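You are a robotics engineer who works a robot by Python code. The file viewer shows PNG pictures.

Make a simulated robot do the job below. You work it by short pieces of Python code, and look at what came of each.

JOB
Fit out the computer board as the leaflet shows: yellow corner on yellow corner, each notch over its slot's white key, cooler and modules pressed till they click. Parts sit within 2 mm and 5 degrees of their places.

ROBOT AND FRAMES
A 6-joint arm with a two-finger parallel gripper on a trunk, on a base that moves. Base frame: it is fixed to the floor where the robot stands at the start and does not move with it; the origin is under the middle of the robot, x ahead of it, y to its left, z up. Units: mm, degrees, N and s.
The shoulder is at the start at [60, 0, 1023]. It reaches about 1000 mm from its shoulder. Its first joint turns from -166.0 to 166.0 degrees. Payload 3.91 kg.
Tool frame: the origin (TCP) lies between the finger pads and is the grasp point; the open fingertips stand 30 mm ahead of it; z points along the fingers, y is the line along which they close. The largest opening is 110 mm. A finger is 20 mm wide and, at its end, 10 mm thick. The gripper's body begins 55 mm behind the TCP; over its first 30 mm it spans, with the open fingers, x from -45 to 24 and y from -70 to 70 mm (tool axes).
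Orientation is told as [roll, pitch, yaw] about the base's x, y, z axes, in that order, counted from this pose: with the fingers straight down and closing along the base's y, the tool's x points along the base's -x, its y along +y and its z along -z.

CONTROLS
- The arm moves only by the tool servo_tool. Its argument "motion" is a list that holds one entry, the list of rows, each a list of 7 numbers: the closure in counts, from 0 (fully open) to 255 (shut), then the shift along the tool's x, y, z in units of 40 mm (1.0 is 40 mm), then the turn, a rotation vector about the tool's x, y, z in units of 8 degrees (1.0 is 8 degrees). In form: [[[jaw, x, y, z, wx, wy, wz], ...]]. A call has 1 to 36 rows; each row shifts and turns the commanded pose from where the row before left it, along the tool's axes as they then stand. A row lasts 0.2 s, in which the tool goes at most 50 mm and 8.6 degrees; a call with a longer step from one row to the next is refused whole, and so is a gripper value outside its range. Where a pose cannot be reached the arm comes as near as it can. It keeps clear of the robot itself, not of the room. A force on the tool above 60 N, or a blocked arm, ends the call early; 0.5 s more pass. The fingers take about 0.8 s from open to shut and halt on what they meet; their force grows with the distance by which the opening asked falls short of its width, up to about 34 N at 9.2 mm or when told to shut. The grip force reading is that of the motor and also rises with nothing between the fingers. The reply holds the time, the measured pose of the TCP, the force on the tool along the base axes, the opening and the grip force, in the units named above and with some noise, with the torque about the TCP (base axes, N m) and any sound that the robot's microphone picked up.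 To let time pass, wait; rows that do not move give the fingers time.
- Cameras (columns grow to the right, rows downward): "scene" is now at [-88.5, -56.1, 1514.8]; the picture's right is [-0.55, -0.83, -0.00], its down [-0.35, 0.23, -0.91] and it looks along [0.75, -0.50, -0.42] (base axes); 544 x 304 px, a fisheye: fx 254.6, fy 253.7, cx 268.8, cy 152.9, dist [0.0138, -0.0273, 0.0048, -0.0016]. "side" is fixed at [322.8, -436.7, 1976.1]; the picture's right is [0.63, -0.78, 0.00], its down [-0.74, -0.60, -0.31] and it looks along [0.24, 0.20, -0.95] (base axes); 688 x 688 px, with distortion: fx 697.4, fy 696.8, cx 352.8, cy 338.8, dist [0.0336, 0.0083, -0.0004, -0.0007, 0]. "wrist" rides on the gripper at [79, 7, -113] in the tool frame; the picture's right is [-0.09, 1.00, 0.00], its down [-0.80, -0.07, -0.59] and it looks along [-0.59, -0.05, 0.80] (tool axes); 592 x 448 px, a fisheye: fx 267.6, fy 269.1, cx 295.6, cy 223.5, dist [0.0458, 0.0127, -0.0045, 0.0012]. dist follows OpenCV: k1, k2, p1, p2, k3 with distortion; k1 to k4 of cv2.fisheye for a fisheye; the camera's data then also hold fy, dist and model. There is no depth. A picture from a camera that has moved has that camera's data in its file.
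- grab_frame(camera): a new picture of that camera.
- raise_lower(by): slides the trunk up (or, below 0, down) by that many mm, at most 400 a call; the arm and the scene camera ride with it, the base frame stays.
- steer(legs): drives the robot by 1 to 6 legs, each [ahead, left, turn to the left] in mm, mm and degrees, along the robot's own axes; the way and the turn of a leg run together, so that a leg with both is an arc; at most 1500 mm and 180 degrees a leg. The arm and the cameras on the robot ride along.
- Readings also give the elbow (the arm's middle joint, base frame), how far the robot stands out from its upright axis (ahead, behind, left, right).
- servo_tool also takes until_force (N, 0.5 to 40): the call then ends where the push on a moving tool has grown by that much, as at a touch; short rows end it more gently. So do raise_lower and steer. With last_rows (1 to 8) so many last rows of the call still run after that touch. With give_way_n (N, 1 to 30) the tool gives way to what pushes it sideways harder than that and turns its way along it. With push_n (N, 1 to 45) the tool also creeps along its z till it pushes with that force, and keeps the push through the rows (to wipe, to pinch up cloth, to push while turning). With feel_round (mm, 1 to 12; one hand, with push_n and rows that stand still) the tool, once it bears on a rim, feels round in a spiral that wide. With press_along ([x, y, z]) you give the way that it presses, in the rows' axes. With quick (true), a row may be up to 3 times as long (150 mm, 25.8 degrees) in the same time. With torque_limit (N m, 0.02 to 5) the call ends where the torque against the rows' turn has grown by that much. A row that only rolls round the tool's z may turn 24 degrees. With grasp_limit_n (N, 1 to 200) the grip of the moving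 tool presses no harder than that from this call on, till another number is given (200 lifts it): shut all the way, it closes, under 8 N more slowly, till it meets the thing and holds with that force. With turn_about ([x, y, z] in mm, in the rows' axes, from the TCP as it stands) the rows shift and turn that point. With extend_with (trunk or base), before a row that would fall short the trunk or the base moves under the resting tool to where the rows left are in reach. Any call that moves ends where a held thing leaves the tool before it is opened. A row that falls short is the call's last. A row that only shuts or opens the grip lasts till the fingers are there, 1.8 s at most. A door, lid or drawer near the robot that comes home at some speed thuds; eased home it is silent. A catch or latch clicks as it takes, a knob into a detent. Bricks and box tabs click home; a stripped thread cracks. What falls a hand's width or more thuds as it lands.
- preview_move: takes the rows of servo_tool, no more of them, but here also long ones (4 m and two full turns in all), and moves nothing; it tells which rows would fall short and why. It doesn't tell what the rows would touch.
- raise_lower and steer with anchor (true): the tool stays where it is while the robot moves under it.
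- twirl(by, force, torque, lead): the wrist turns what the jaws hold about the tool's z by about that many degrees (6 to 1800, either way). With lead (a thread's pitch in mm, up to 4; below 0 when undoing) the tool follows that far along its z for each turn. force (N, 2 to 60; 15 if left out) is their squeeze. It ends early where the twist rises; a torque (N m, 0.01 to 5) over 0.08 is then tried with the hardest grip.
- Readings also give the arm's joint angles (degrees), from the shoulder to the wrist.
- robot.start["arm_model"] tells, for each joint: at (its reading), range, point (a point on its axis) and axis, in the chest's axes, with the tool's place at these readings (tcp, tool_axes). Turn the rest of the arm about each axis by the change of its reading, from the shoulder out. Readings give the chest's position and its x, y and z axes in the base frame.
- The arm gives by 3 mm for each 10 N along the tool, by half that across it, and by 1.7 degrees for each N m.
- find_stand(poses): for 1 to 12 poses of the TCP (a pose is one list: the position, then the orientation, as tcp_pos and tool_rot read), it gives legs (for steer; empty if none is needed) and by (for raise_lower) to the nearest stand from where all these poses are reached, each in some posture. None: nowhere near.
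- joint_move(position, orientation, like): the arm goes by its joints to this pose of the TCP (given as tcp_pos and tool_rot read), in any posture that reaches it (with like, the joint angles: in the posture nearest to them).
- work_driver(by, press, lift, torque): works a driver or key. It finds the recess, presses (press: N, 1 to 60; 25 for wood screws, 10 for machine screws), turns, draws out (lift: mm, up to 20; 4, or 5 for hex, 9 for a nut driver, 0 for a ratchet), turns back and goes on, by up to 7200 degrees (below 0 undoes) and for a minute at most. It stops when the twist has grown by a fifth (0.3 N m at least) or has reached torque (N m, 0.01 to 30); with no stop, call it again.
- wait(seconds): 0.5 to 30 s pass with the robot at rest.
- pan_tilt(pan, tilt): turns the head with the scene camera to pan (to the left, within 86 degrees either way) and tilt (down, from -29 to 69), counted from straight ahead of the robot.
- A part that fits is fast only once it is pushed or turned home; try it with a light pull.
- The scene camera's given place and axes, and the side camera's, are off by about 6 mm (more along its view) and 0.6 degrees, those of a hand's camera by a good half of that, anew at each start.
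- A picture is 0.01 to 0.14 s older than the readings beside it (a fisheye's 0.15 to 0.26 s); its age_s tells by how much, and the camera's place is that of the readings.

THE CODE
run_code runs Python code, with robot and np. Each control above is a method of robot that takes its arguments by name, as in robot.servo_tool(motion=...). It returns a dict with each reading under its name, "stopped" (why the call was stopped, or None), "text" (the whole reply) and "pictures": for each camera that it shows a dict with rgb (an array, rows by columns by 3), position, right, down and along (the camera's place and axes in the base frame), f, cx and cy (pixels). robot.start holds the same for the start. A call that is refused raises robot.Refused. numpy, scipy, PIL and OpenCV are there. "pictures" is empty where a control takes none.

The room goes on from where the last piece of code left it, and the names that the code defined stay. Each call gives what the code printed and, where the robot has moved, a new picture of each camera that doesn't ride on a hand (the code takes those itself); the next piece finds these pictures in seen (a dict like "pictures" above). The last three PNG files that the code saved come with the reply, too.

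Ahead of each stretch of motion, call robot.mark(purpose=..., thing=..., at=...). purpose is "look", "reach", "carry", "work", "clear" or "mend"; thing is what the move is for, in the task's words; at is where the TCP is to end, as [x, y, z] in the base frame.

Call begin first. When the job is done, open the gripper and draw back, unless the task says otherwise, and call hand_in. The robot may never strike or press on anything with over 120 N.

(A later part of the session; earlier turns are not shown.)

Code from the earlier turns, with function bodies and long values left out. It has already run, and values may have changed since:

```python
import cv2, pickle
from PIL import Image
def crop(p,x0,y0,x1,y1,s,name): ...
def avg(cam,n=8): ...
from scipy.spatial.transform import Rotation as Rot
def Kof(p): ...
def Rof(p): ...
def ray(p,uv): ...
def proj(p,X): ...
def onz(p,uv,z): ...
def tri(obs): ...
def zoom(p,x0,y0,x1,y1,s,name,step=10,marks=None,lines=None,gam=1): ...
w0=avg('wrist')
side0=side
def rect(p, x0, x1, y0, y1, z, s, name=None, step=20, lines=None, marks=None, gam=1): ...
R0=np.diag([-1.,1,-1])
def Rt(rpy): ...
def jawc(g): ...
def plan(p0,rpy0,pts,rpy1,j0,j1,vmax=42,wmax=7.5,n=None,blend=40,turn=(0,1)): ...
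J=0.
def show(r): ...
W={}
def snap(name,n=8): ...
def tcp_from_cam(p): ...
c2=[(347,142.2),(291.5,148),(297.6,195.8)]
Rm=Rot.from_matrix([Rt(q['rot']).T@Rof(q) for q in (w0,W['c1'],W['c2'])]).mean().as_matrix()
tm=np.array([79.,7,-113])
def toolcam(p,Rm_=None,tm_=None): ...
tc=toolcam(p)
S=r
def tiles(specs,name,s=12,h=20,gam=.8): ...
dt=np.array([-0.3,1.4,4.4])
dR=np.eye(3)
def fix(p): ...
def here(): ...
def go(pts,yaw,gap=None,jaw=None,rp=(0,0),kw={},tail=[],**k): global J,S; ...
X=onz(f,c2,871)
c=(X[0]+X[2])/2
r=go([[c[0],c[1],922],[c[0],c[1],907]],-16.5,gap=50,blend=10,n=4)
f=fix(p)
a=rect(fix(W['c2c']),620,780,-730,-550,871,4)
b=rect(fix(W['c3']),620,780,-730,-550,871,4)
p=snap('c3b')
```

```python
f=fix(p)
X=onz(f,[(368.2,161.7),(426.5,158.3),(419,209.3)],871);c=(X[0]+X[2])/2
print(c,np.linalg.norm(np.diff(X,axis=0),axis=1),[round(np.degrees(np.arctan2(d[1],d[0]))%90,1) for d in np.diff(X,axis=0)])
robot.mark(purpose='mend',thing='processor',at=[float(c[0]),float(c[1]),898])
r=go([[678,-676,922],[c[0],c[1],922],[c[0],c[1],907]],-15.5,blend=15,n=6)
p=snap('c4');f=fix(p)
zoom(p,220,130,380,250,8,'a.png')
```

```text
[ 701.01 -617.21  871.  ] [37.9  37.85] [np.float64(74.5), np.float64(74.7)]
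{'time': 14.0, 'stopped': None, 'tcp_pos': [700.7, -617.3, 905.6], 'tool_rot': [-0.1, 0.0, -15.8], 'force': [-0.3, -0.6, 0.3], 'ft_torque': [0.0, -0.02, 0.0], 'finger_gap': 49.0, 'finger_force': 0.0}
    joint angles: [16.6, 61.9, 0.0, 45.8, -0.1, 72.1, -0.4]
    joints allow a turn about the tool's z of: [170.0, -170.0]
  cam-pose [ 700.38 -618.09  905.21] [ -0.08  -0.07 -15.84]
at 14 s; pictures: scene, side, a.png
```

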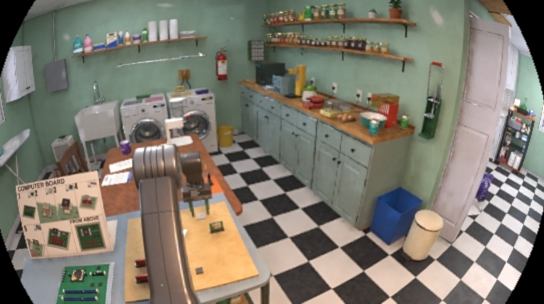

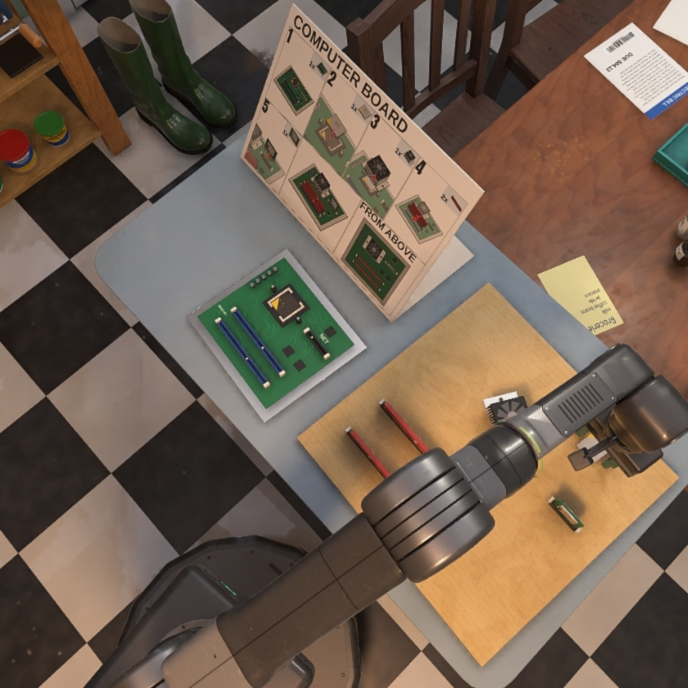

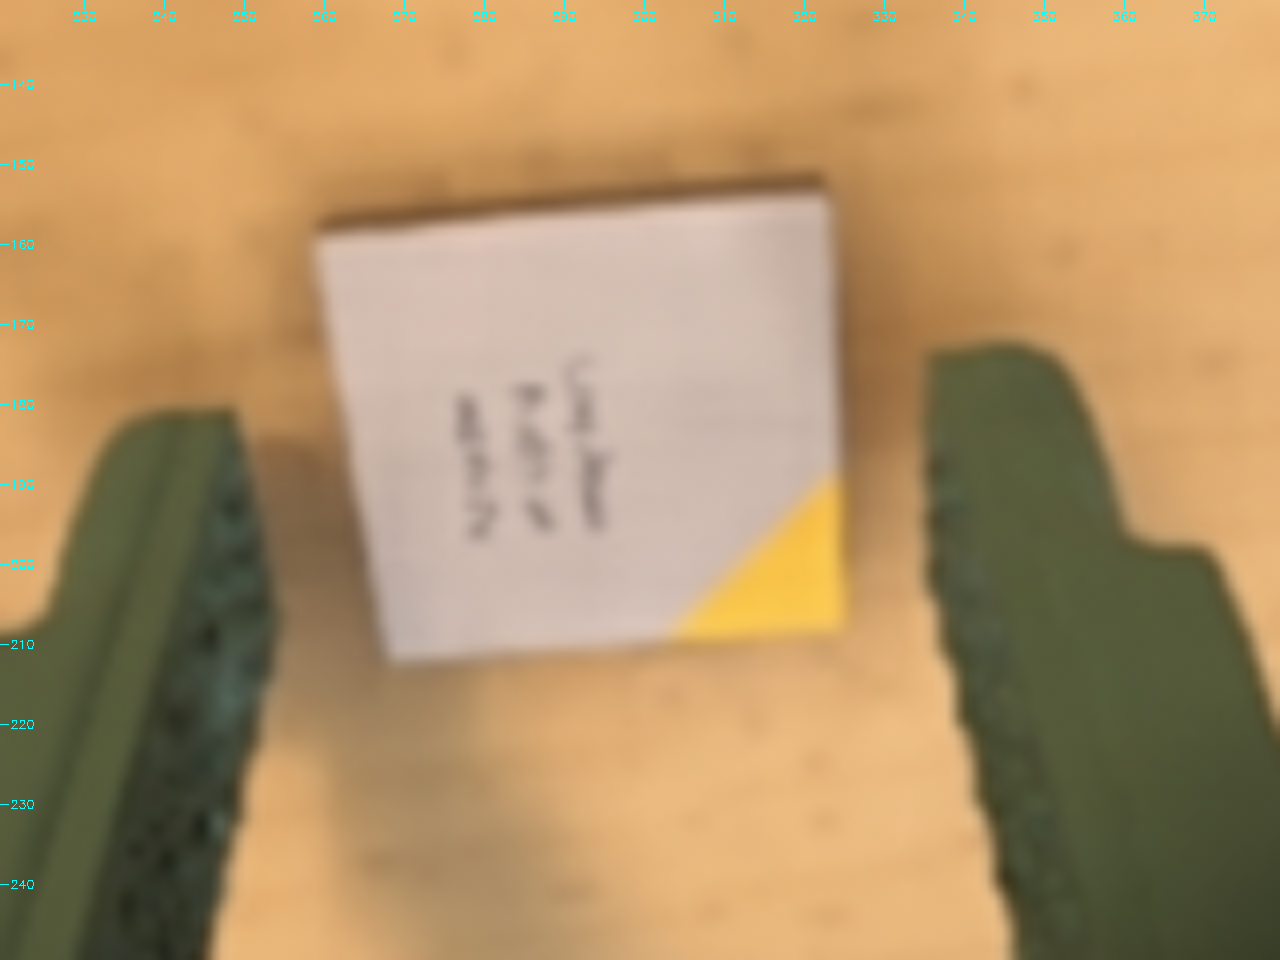

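```python
def quad(X):
    d=X-np.roll(X,1,0);print('c',X.mean(0),'sides',np.linalg.norm(d,axis=1),'ang',np.degrees(np.arctan2(d[:,1],d[:,0]))%90)
X=onz(f,[(258.6,159),(323.2,153.6),(324.8,208.3),(267.8,212.3)],871);quad(X)
def step(d,n=1,jaw=None,dyaw=0):
    t,rpy=here();R=Rt(rpy);v=R.T@np.array(d,float)/40/n;w=R.T@np.array([0,0,dyaw])/8/n
    return [[J if jaw is None else jaw]+list(map(float,v))+list(map(float,w)) for _ in range(n)]
def run(rows,**kw):
    global S,J
    r=robot.servo_tool(motion=[rows],**kw);S=r;J=rows[-1][0];show(r);print('  cam-pose',*here());return r
robot.mark(purpose='reach',thing='processor',at=[701,-617.5,898])
d=X.mean(0)-f['t']
r=run(step([d[0],d[1],-3],1)+step([0,0,-12],12),until_force=2.5)
p=snap('c5');f=fix(p)
zoom(p,220,130,380,250,8,'a.png')
```

```text
c [ 697.95 -617.19  871.  ] sides [37.03 37.05 37.14 36.76] ang [74.14 74.08 73.7  73.92]
{'time': 16.3, 'stopped': "stopped in row 9: the force on the tool changed by as much as was asked; the commanded pose now lies on the row's line, as far along as the tool got", 'tcp_pos': [698.2, -615.5, 898.2], 'tool_rot': [0.0, 0.0, -15.8], 'force': [-0.3, -0.4, 0.3], 'ft_torque': [0.01, 0.0, 0.02], 'finger_gap': 49.0, 'finger_force': 0.0}
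    joint angles: [16.6, 61.9, 0.0, 47.0, -0.1, 70.9, -0.4]
    joints allow a turn about the tool's z of: [170.0, -170.0]
    stopped in row 9: the force on the tool changed by as much as was asked; the commanded pose now lies on the row's line, as far along as the tool got
  cam-pose [ 698.09 -615.25  898.82] [ -0.06  -0.08 -15.69]
at 16 s; pictures: scene, side, a.png
```

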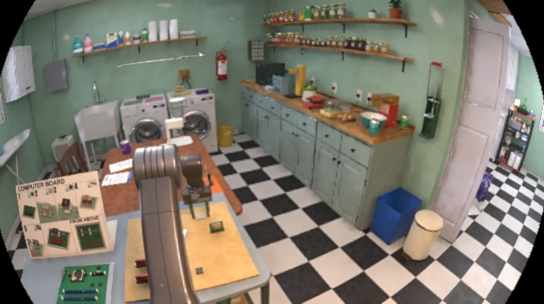

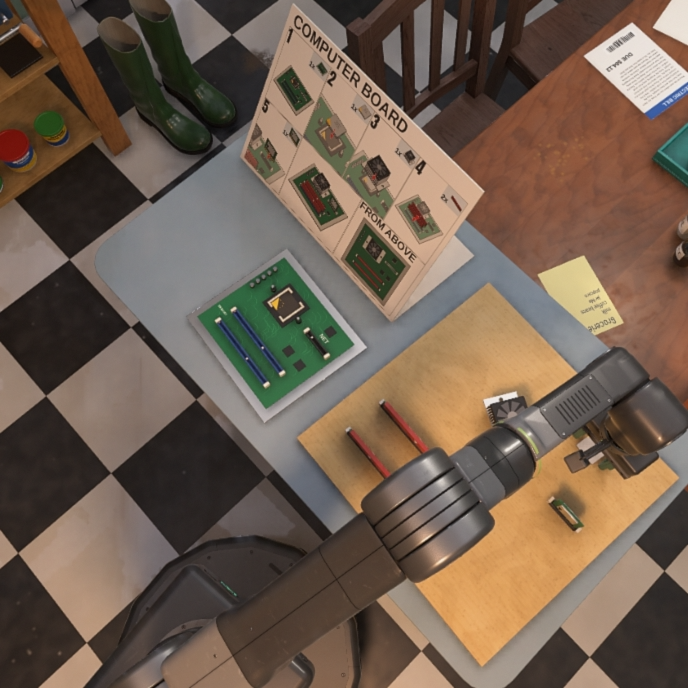

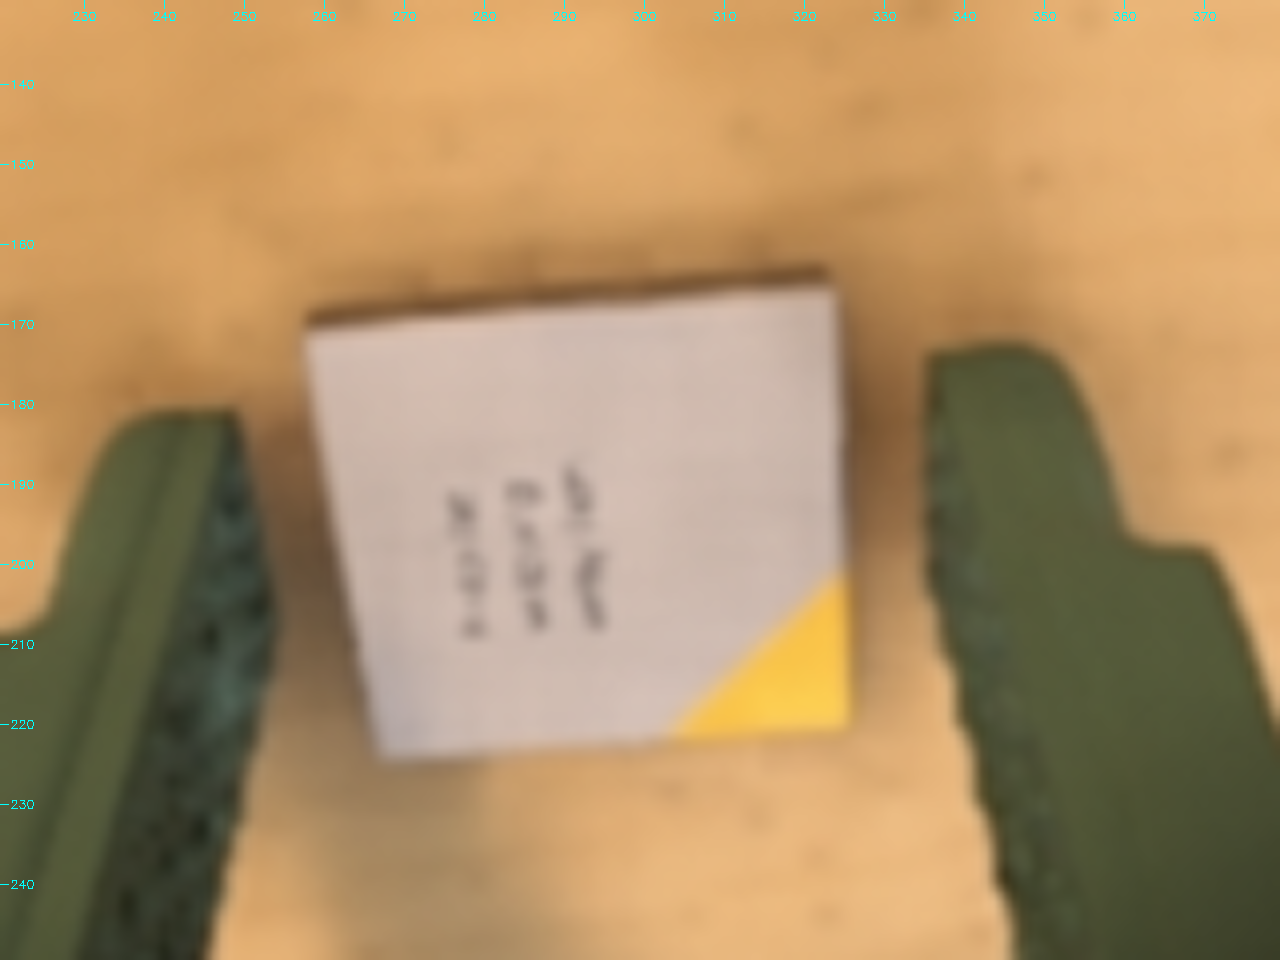

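```python
def fix(p,w=1.0):
    t0,Rc=tcp_from_cam(p);q=dict(p)
    t=w*p['tcp']+(1-w)*t0;R=Rot.from_matrix([Rt(p['rot']),Rc]).mean(weights=[max(w,.01),max(1-w,.01)]).as_matrix()
    q['position']=t+R@(tm+dt);q['right'],q['down'],q['along']=(R@dR@Rm).T;q['t']=t;q['R']=R
    q['rpy']=Rot.from_matrix(R@R0.T).as_euler('xyz',degrees=True);return q
c5=[(257.2,170.7),(324,165.2),(325.6,220.2),(266.9,224.8)]
for w in (0,.5,1):
    print(w)
    X=onz(fix(W['c3'],w),[(368.2,161.7),(426.5,158.3),(419,209.3)],871.5);print((X[0]+X[2])/2,np.linalg.norm(np.diff(X,axis=0),axis=1))
    quad(onz(fix(W['c4'],w),[(258.6,159),(323.2,153.6),(324.8,208.3),(267.8,212.3)],871.5))
    quad(onz(fix(W['c5'],w),c5,871.5))
r=run([[255,0,0,0,0,0,0]]*3,grasp_limit_n=20)
p=snap('c6');f=fix(p)
zoom(p,220,130,380,250,8,'a.png')
```

```text
0
[ 700.67 -617.32  871.5 ] [37.77 37.72]
c [ 697.71 -617.09  871.5 ] sides [36.9  36.92 37.01 36.64] ang [74.14 74.08 73.7  73.92]
c [ 699.73 -615.97  871.5 ] sides [37.74 37.32 37.39 37.27] ang [74.12 74.26 74.04 74.79]
0.5
[ 699.66 -617.25  871.5 ] [37.58 37.54]
c [ 697.94 -616.73  871.5 ] sides [36.94 36.97 37.05 36.68] ang [74.17 74.11 73.72 73.94]
c [ 699.6  -616.01  871.5 ] sides [37.63 37.24 37.29 37.18] ang [74.08 74.19 73.98 74.71]
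1
[ 698.65 -617.18  871.5 ] [37.39 37.36]
c [ 698.17 -616.38  871.5 ] sides [36.98 37.03 37.08 36.73] ang [74.19 74.13 73.74 73.97]
c [ 699.47 -616.04  871.5 ] sides [37.53 37.15 37.2  37.09] ang [74.03 74.12 73.93 74.63]
{'time': 17.6, 'stopped': None, 'tcp_pos': [699.0, -616.3, 899.5], 'tool_rot': [0.0, 0.1, -15.8], 'force': [0.1, 0.6, 0.4], 'ft_torque': [0.0, -0.02, 0.0], 'finger_gap': 36.4, 'finger_force': 18.2}
    mean force: [-0.16, 0.11, 0.46]
    joint angles: [16.6, 62.0, 0.0, 46.7, 0.0, 71.2, -0.5]
    joints allow a turn about the tool's z of: [170.0, -170.0]
Traceback (most recent call last):
  File "code18", line 13, in <module>
    r=run([[255,0,0,0,0,0,0]]*3,grasp_limit_n=20)
  File "code17", line 10, in run
    r=robot.servo_tool(motion=[rows],**kw);S=r;J=rows[-1][0];show(r);print('  cam-pose',*here());return r
                                                                                         ~~~~^^
  File "code14", line 7, in here
    q=fix(robot.grab_frame(camera='wrist')['pictures']['wrist']);return q['t'],q['rpy']
  File "code18", line 4, in fix
    t=w*p['tcp']+(1-w)*t0;R=Rot.from_matrix([Rt(p['rot']),Rc]).mean(weights=[max(w,.01),max(1-w,.01)]).as_matrix()
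        ~^^^^^^^
KeyError: 'tcp'
at 18 s; pictures: scene, side
```

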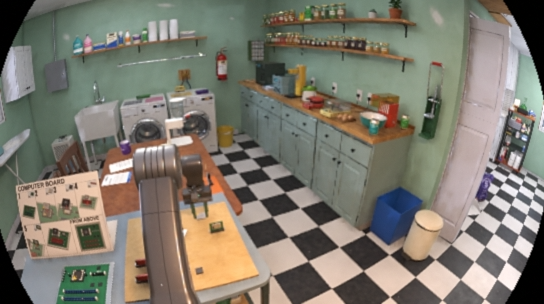

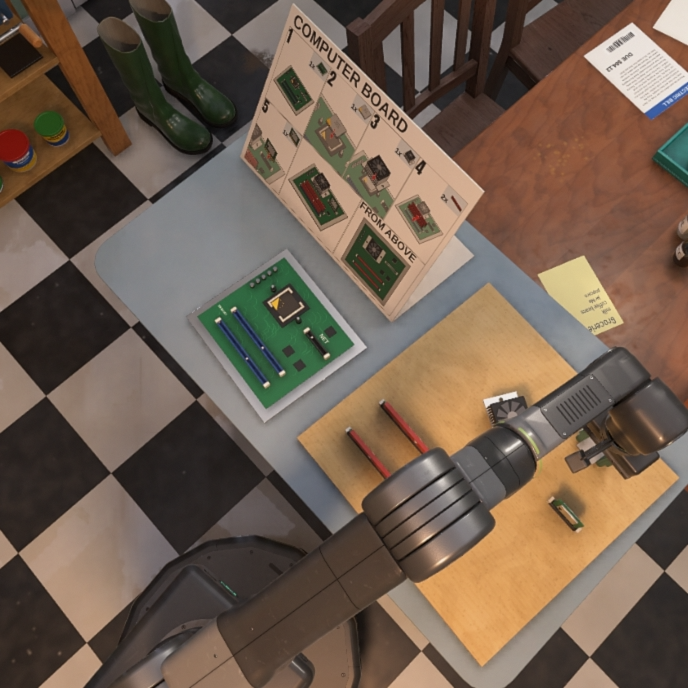

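```python
_fix=fix
def fix(p,w=0.6): return _fix(p,w)
def here():
    q=robot.grab_frame(camera='wrist')['pictures']['wrist'];q['tcp']=np.array(S['tcp_pos']);q['rot']=np.array(S['tool_rot']);q=fix(q);return q['t'],q['rpy']
p=snap('c6');print(_fix(p,0)['t'],_fix(p,1)['t'])
def shift(a,b,x0,y0,x1,y1):
    A=cv2.cvtColor(a['rgb'],cv2.COLOR_RGB2GRAY).astype(np.float32);B=cv2.cvtColor(b['rgb'],cv2.COLOR_RGB2GRAY).astype(np.float32)
    M=np.float32([[1,0,x0],[0,1,y0]]);cc,M=cv2.findTransformECC(A[y0:y1,x0:x1],B,M,cv2.MOTION_TRANSLATION);return M[:,2]-[x0,y0],cc
print(shift(W['c5'],p,440,30,540,150),shift(W['c5'],p,20,100,100,250))
zoom(p,220,130,380,250,8,'a.png');zoom(p,0,0,592,448,2,'b.png',step=50)
```

```text
[ 699.4  -615.22  900.  ] [ 699.  -616.3  899.5]
(array([ 0.57, -0.77]), 0.9990665174285075) (array([-0.  ,  0.57]), 0.9988959797957226)
at 18 s; pictures: a.png, b.png
```

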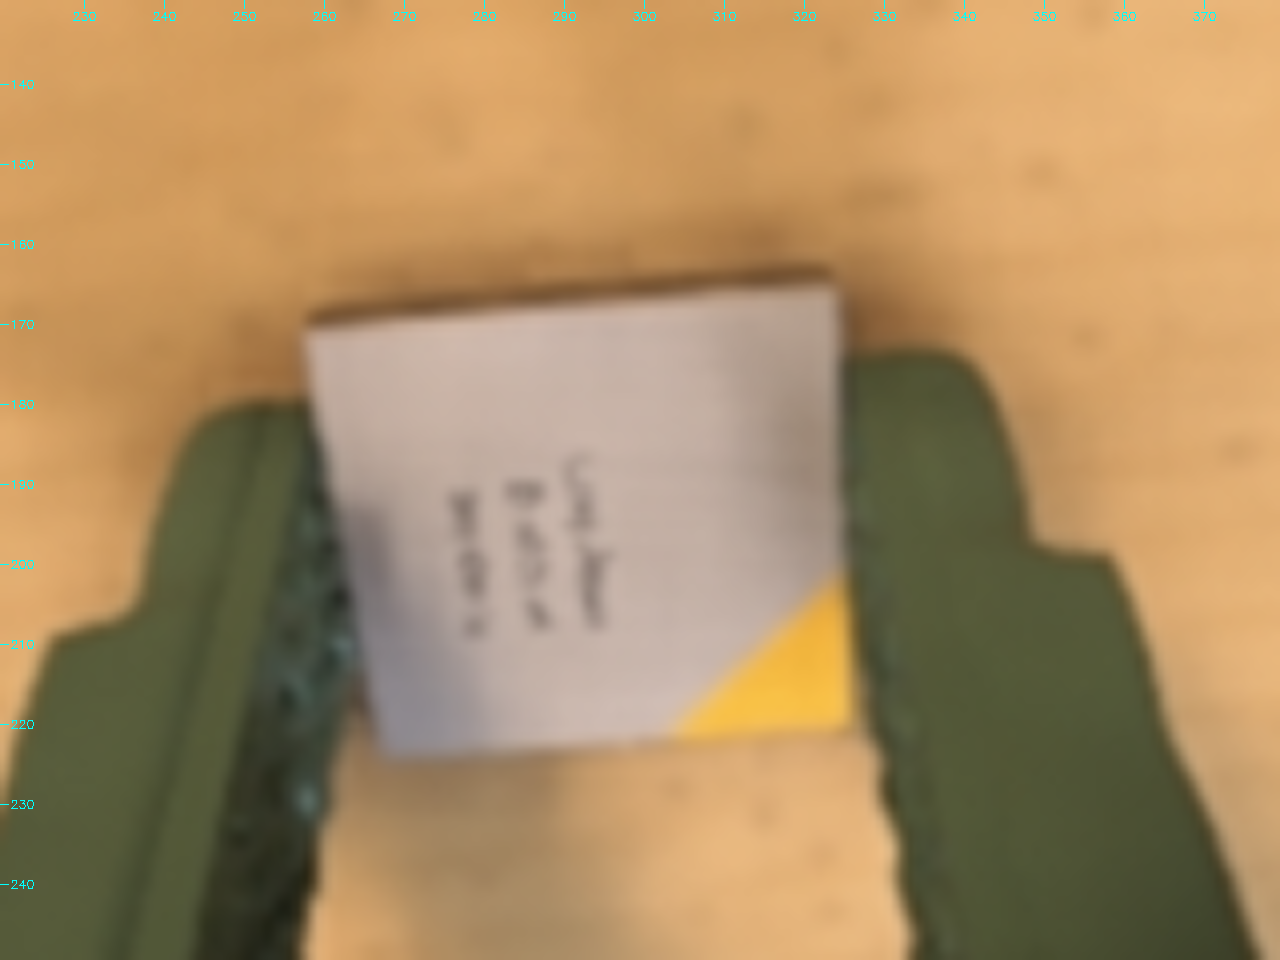

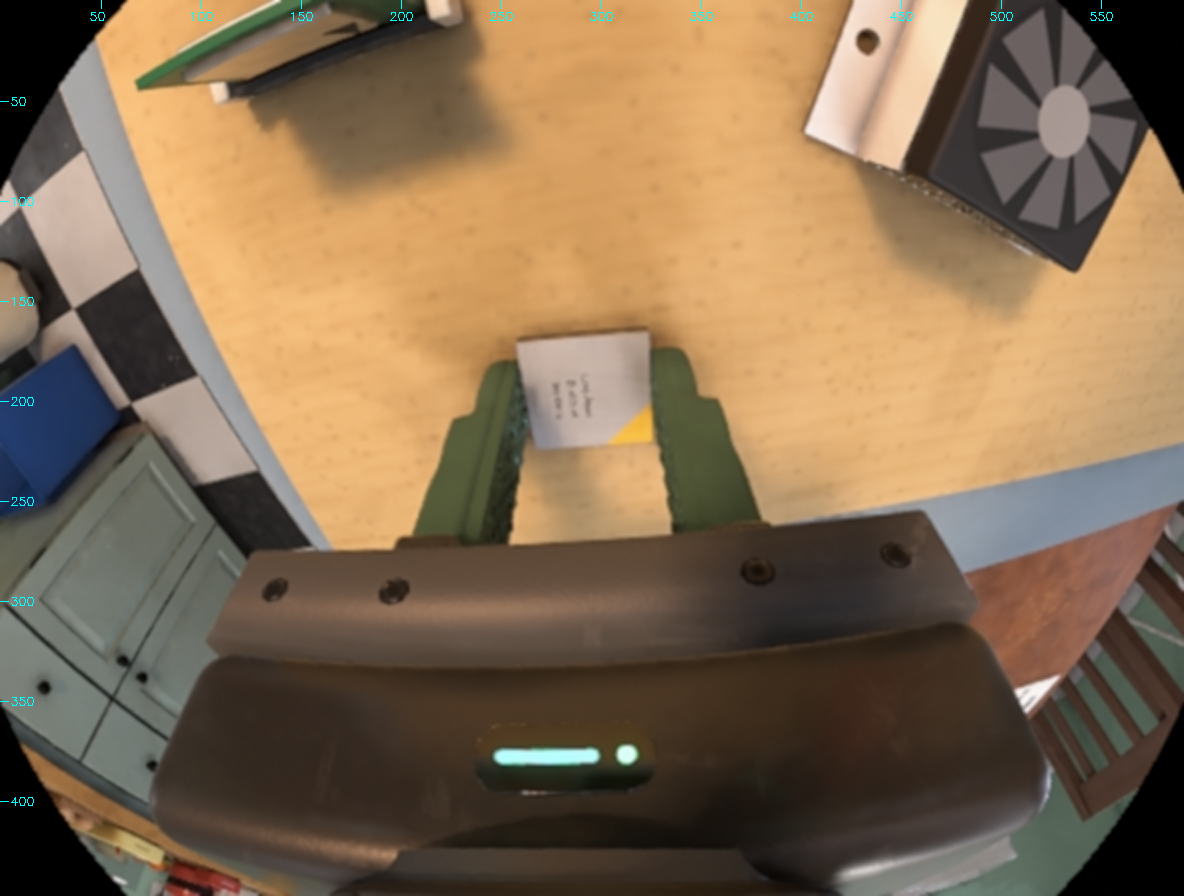

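```python
robot.mark(purpose='carry',thing='processor',at=[577,-87,908])
r=go([[699,-616,985],[578,-140,1012],[578,-86,1000]],76.7,blend=60)
p=snap('s1');f=fix(p)
zoom(p,0,0,592,300,2.5,'a.png',step=50)
rect(f,430,650,-240,10,878,5,'b.png')
```

```text
{'time': 23.1, 'stopped': None, 'tcp_pos': [577.8, -84.2, 996.2], 'tool_rot': [0.2, 0.4, 76.5], 'force': [0.6, 0.1, -0.4], 'ft_torque': [0.02, -0.04, -0.02], 'finger_gap': 36.4, 'finger_force': 18.7}
    joint angles: [-34.3, 43.4, 0.0, 66.0, -0.2, 70.9, -41.8]
    joints allow a turn about the tool's z of: [210.0, -130.0]
  cam-pose [577.53 -83.96 996.62] [ 0.23  0.39 76.51]
at 23 s; pictures: scene, side, a.png, b.png
```

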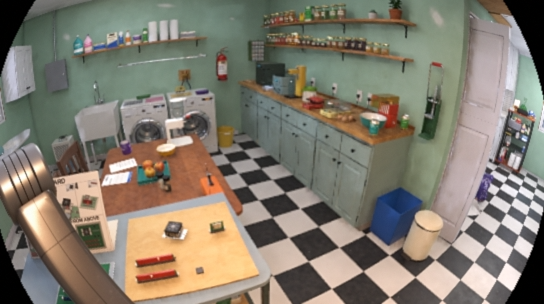

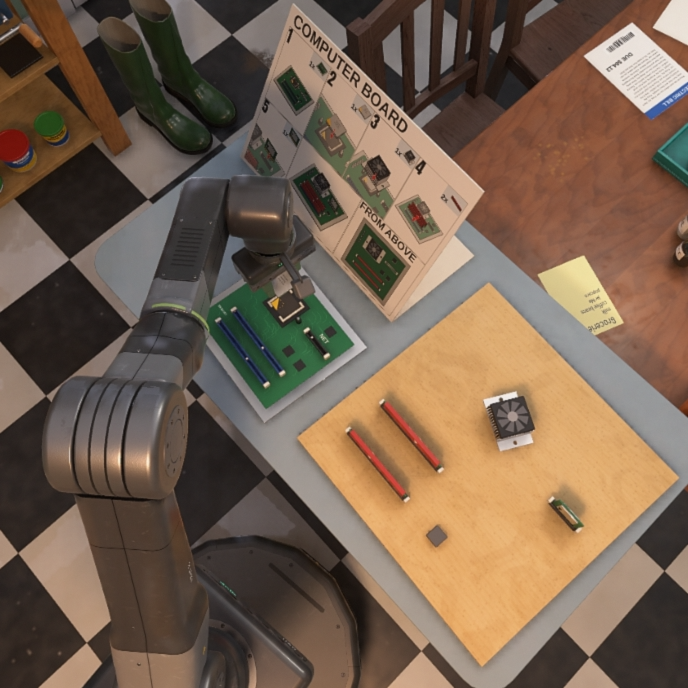

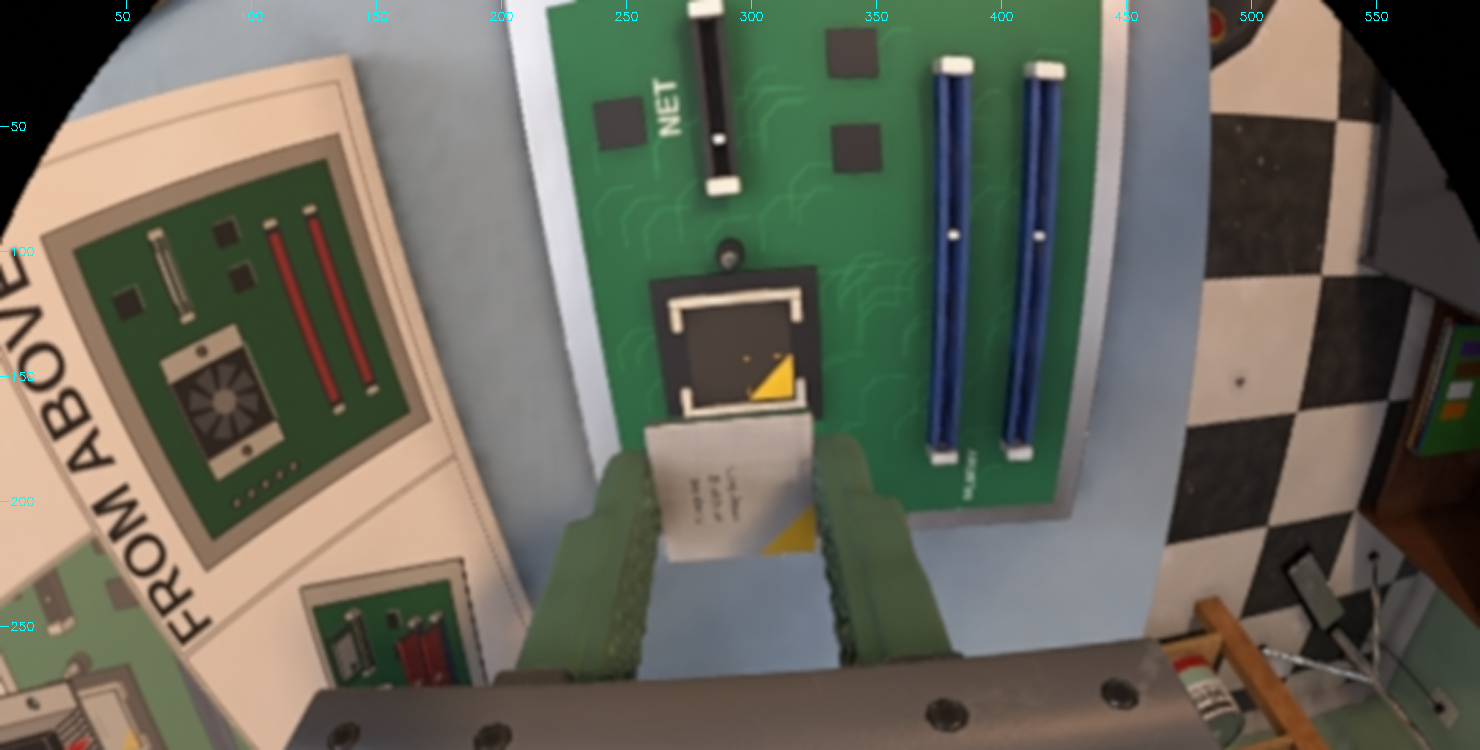

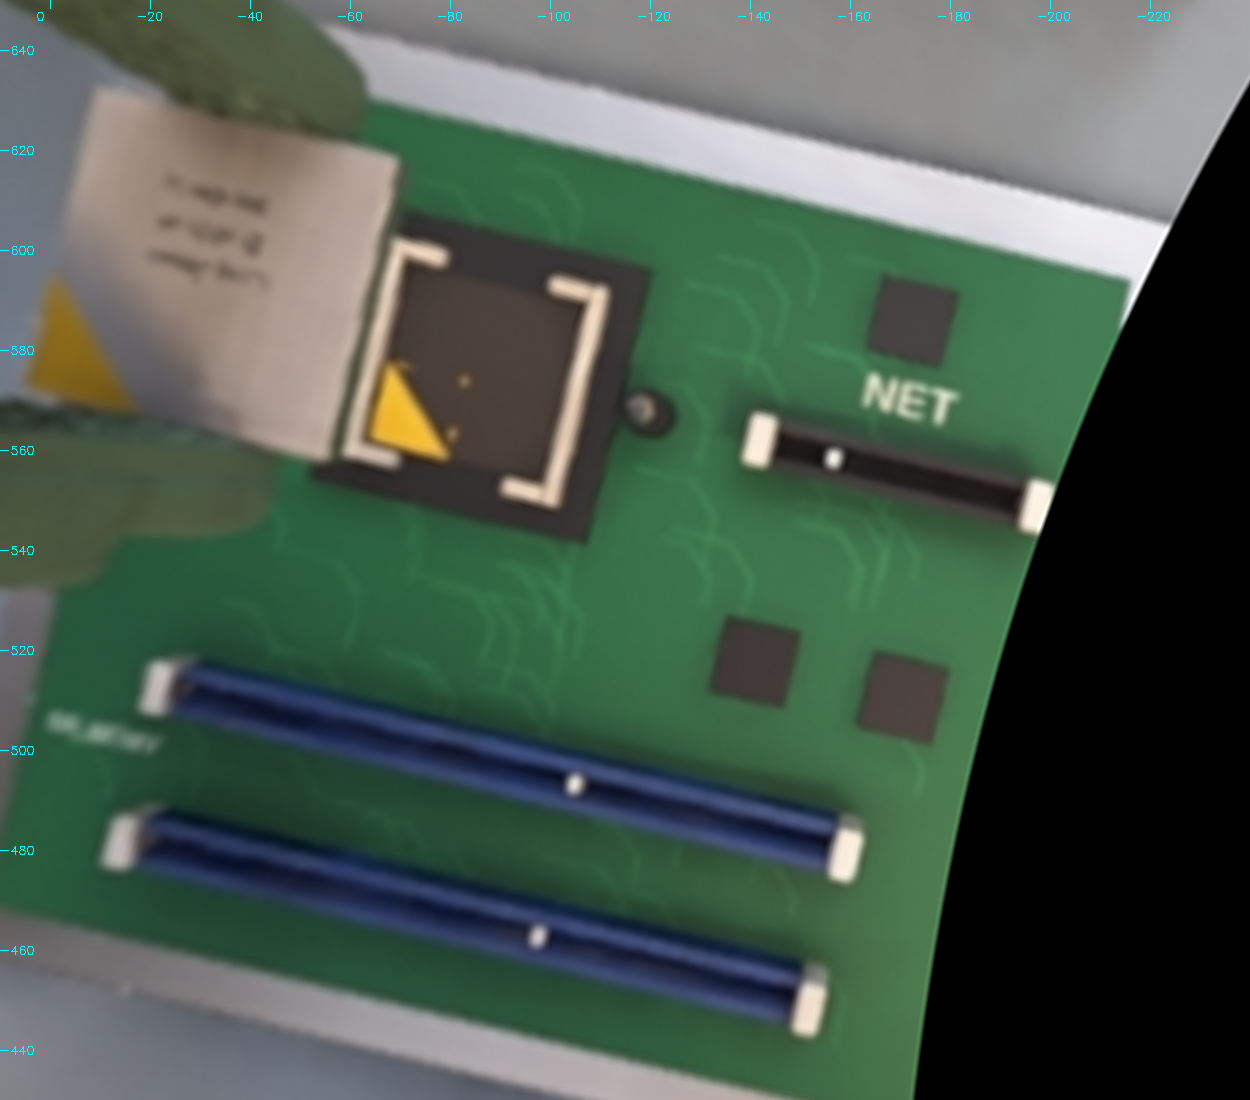

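```python
zoom(p,250,85,340,180,12,'a.png',step=5)
zoom(p,225,0,440,110,6,'b.png',step=10)
zoom(side0,255,275,345,370,12,'c.png',step=5)
```

```text
at 23 s; pictures: a.png, b.png, c.png
```

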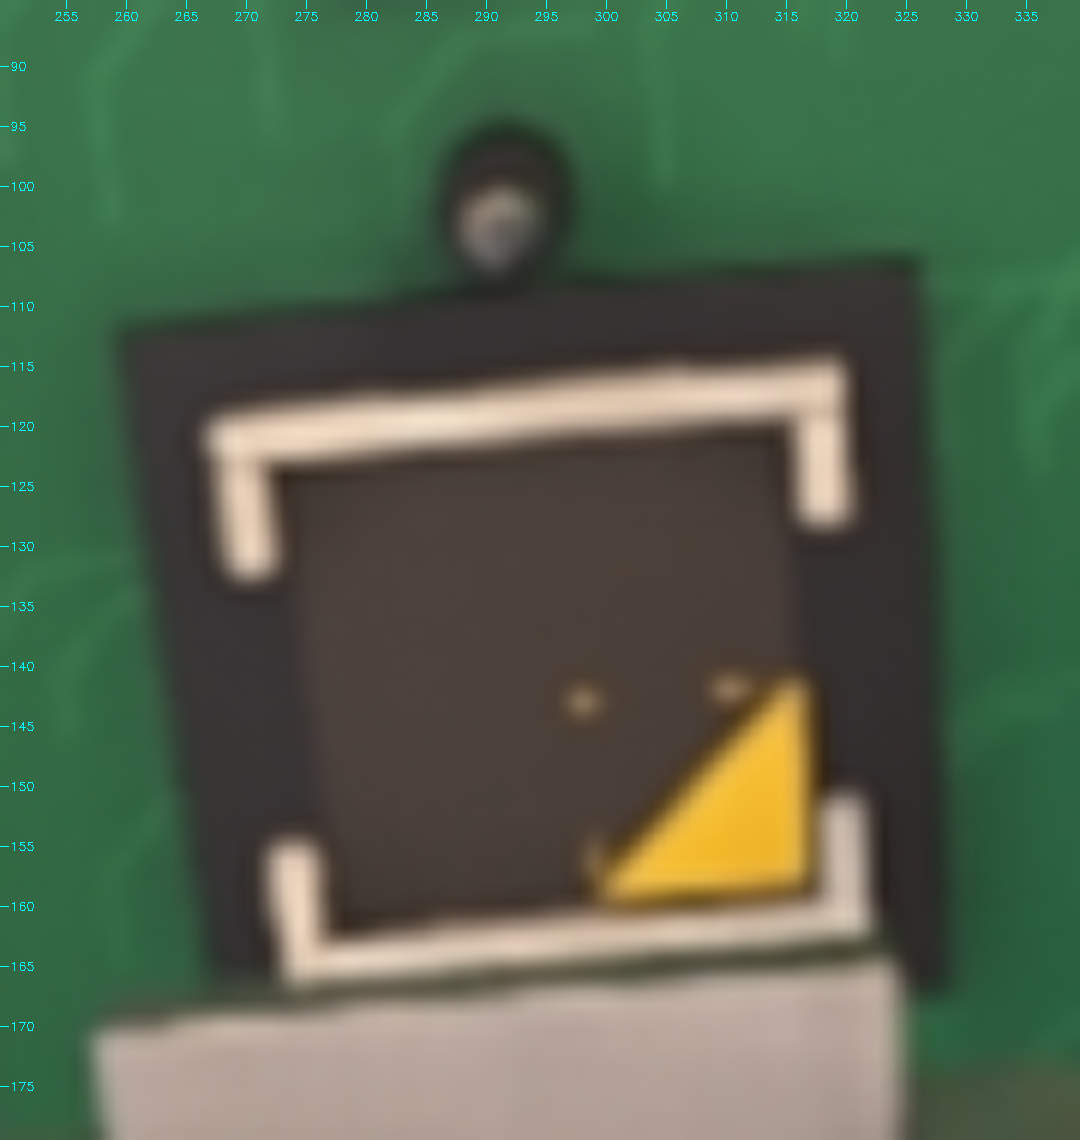

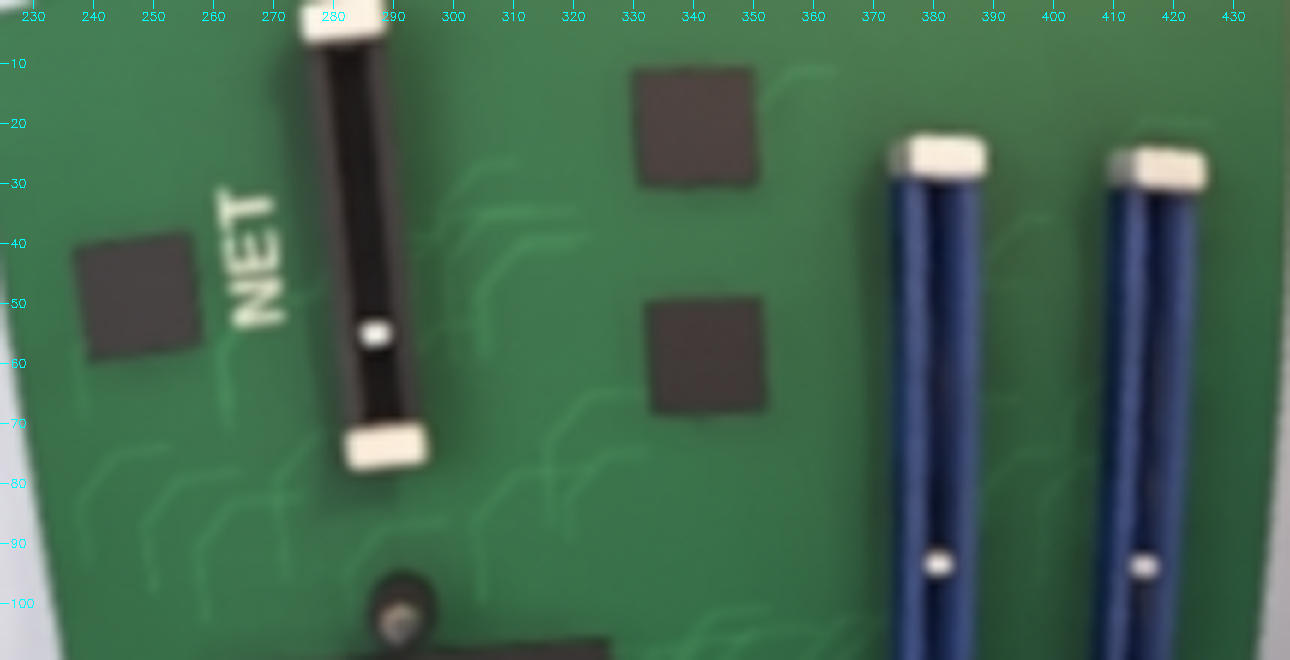

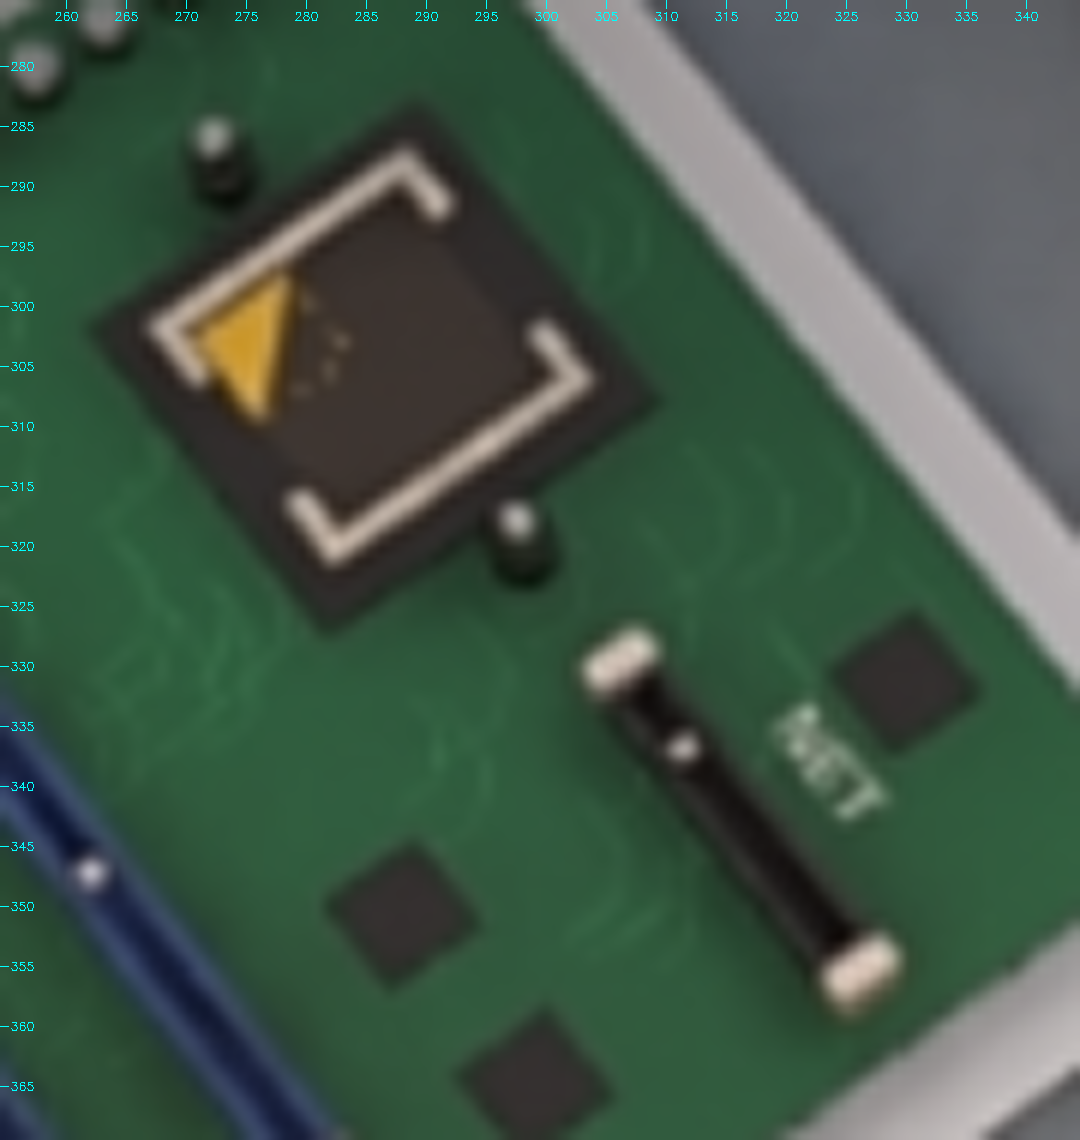

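```python
sw=[(269,121.2),(317.6,116.8),(320,161),(274.8,164.8)];ss=[(302.2,306),(282.3,319.9),(268.4,301.8),(288.2,288.1)]
chw=[(247.5,49),(340.3,20.7),(342.2,58.7)];chs=[(329.8,331.4),(299.1,365),(287.9,350.8)]
for z in (870,875,880):
    print(z);quad(onz(f,sw,z));quad(onz(side0,ss,z));quad(onz(f,chw,z));quad(onz(side0,chs,z))
print('inner');quad(onz(f,[(271.6,123.3),(315.4,119.3),(317.8,159.5),(276.6,162.8)],878))
tc=toolcam(p,dR@Rm,tm+dt)
ch=[(257.2,170.5),(324.1,165),(325.7,220.2),(267,224.6)]
for z in (25,26,27,28): quad(onz(tc,ch,z))
for a,b in zip(sw+chw,ss+chs): print(tri([(f,a),(side0,b)]))
```

```text
870
c [576.61 -82.43 870.  ] sides [42.6  43.01 42.6  43.1 ] ang [76.37 76.6  76.49 76.6 ]
c [580.45 -81.15 870.  ] sides [40.92 41.34 40.83 41.34] ang [75.95 76.21 75.95 76.32]
c [ 537.62 -161.4   870.  ] sides [77.7  77.95 31.36] ang [65.38 88.63 76.57]
c [ 540.95 -159.71  870.  ] sides [77.04 76.95 31.1 ] ang [65.15 88.45 76.97]
875
c [576.08 -84.03 875.  ] sides [41.7  42.1  41.7  42.18] ang [76.37 76.6  76.49 76.6 ]
c [579.29 -82.76 875.  ] sides [40.73 41.15 40.65 41.15] ang [75.95 76.21 75.95 76.32]
c [ 537.91 -161.33  875.  ] sides [76.05 76.29 30.7 ] ang [65.38 88.63 76.57]
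c [ 539.97 -160.96  875.  ] sides [76.69 76.6  30.96] ang [65.15 88.45 76.97]
880
c [575.55 -85.63 880.  ] sides [40.79 41.18 40.79 41.27] ang [76.37 76.6  76.49 76.6 ]
c [578.12 -84.37 880.  ] sides [40.55 40.97 40.47 40.96] ang [75.95 76.21 75.95 76.32]
c [ 538.21 -161.25  880.  ] sides [74.41 74.64 30.03] ang [65.38 88.63 76.57]
c [ 538.98 -162.22  880.  ] sides [76.34 76.25 30.82] ang [65.15 88.45 76.97]
inner
c [575.81 -84.82 878.  ] sides [37.24 37.57 37.46 37.8 ] ang [76.22 76.66 76.58 76.33]
c [-0.27 -0.01 25.  ] sides [37.03 36.73 36.85 36.6 ] ang [ 0.07  0.09  0.27 89.81]
c [-0.86 -0.07 26.  ] sides [37.3  37.   37.12 36.87] ang [ 0.07  0.09  0.27 89.81]
c [-1.45 -0.14 27.  ] sides [37.58 37.28 37.4  37.15] ang [ 0.07  0.09  0.27 89.81]
c [-2.04 -0.2  28.  ] sides [37.86 37.55 37.68 37.42] ang [ 0.07  0.09  0.27 89.81]
(array([ 587.35, -115.15,  901.89]), [array([-0.6, -0.2]), array([-0.3,  0.1])])
(array([ 550.68, -103.54,  892.91]), [array([0.3, 0.5]), array([0.2, 0.1])])
(array([560.28, -64.59, 890.76]), [array([-0.1,  1.2]), array([0.3, 0.6])])
(array([598.58, -74.78, 893.07]), [array([-0.7,  1.2]), array([-0. ,  0.7])])
(array([ 587.09, -172.67,  877.24]), [array([-1.4,  0.1]), array([-0.5,  0.4])])
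(array([ 511.14, -170.85,  878.81]), [array([-0.6, -0.4]), array([-0.3,  0. ])])
(array([ 518.1 , -141.36,  880.06]), [array([-0.2, -0.2]), array([-0.1, -0. ])])
at 23 s; pictures: none, as the robot has not moved
```

```python
r=go([[575.4,-86.4,922]],76.5)
p=snap('s2');f=fix(p)
zoom(p,220,110,380,240,8,'a.png',step=5)
zoom(p,0,0,592,300,2.5,'b.png',step=50)
```

```text
{'time': 24.2, 'stopped': None, 'tcp_pos': [576.9, -87.1, 921.4], 'tool_rot': [-0.1, 0.0, 76.4], 'force': [-0.6, 0.6, -0.4], 'ft_torque': [0.01, 0.02, -0.01], 'finger_gap': 36.4, 'finger_force': 18.2}
    joint angles: [-34.1, 48.4, 0.0, 70.8, 0.0, 60.7, -42.1]
    joints allow a turn about the tool's z of: [210.0, -130.0]
  cam-pose [576.69 -86.8  921.54] [-0.03 -0.05 76.44]
at 24 s; pictures: scene, side, a.png, b.png
```

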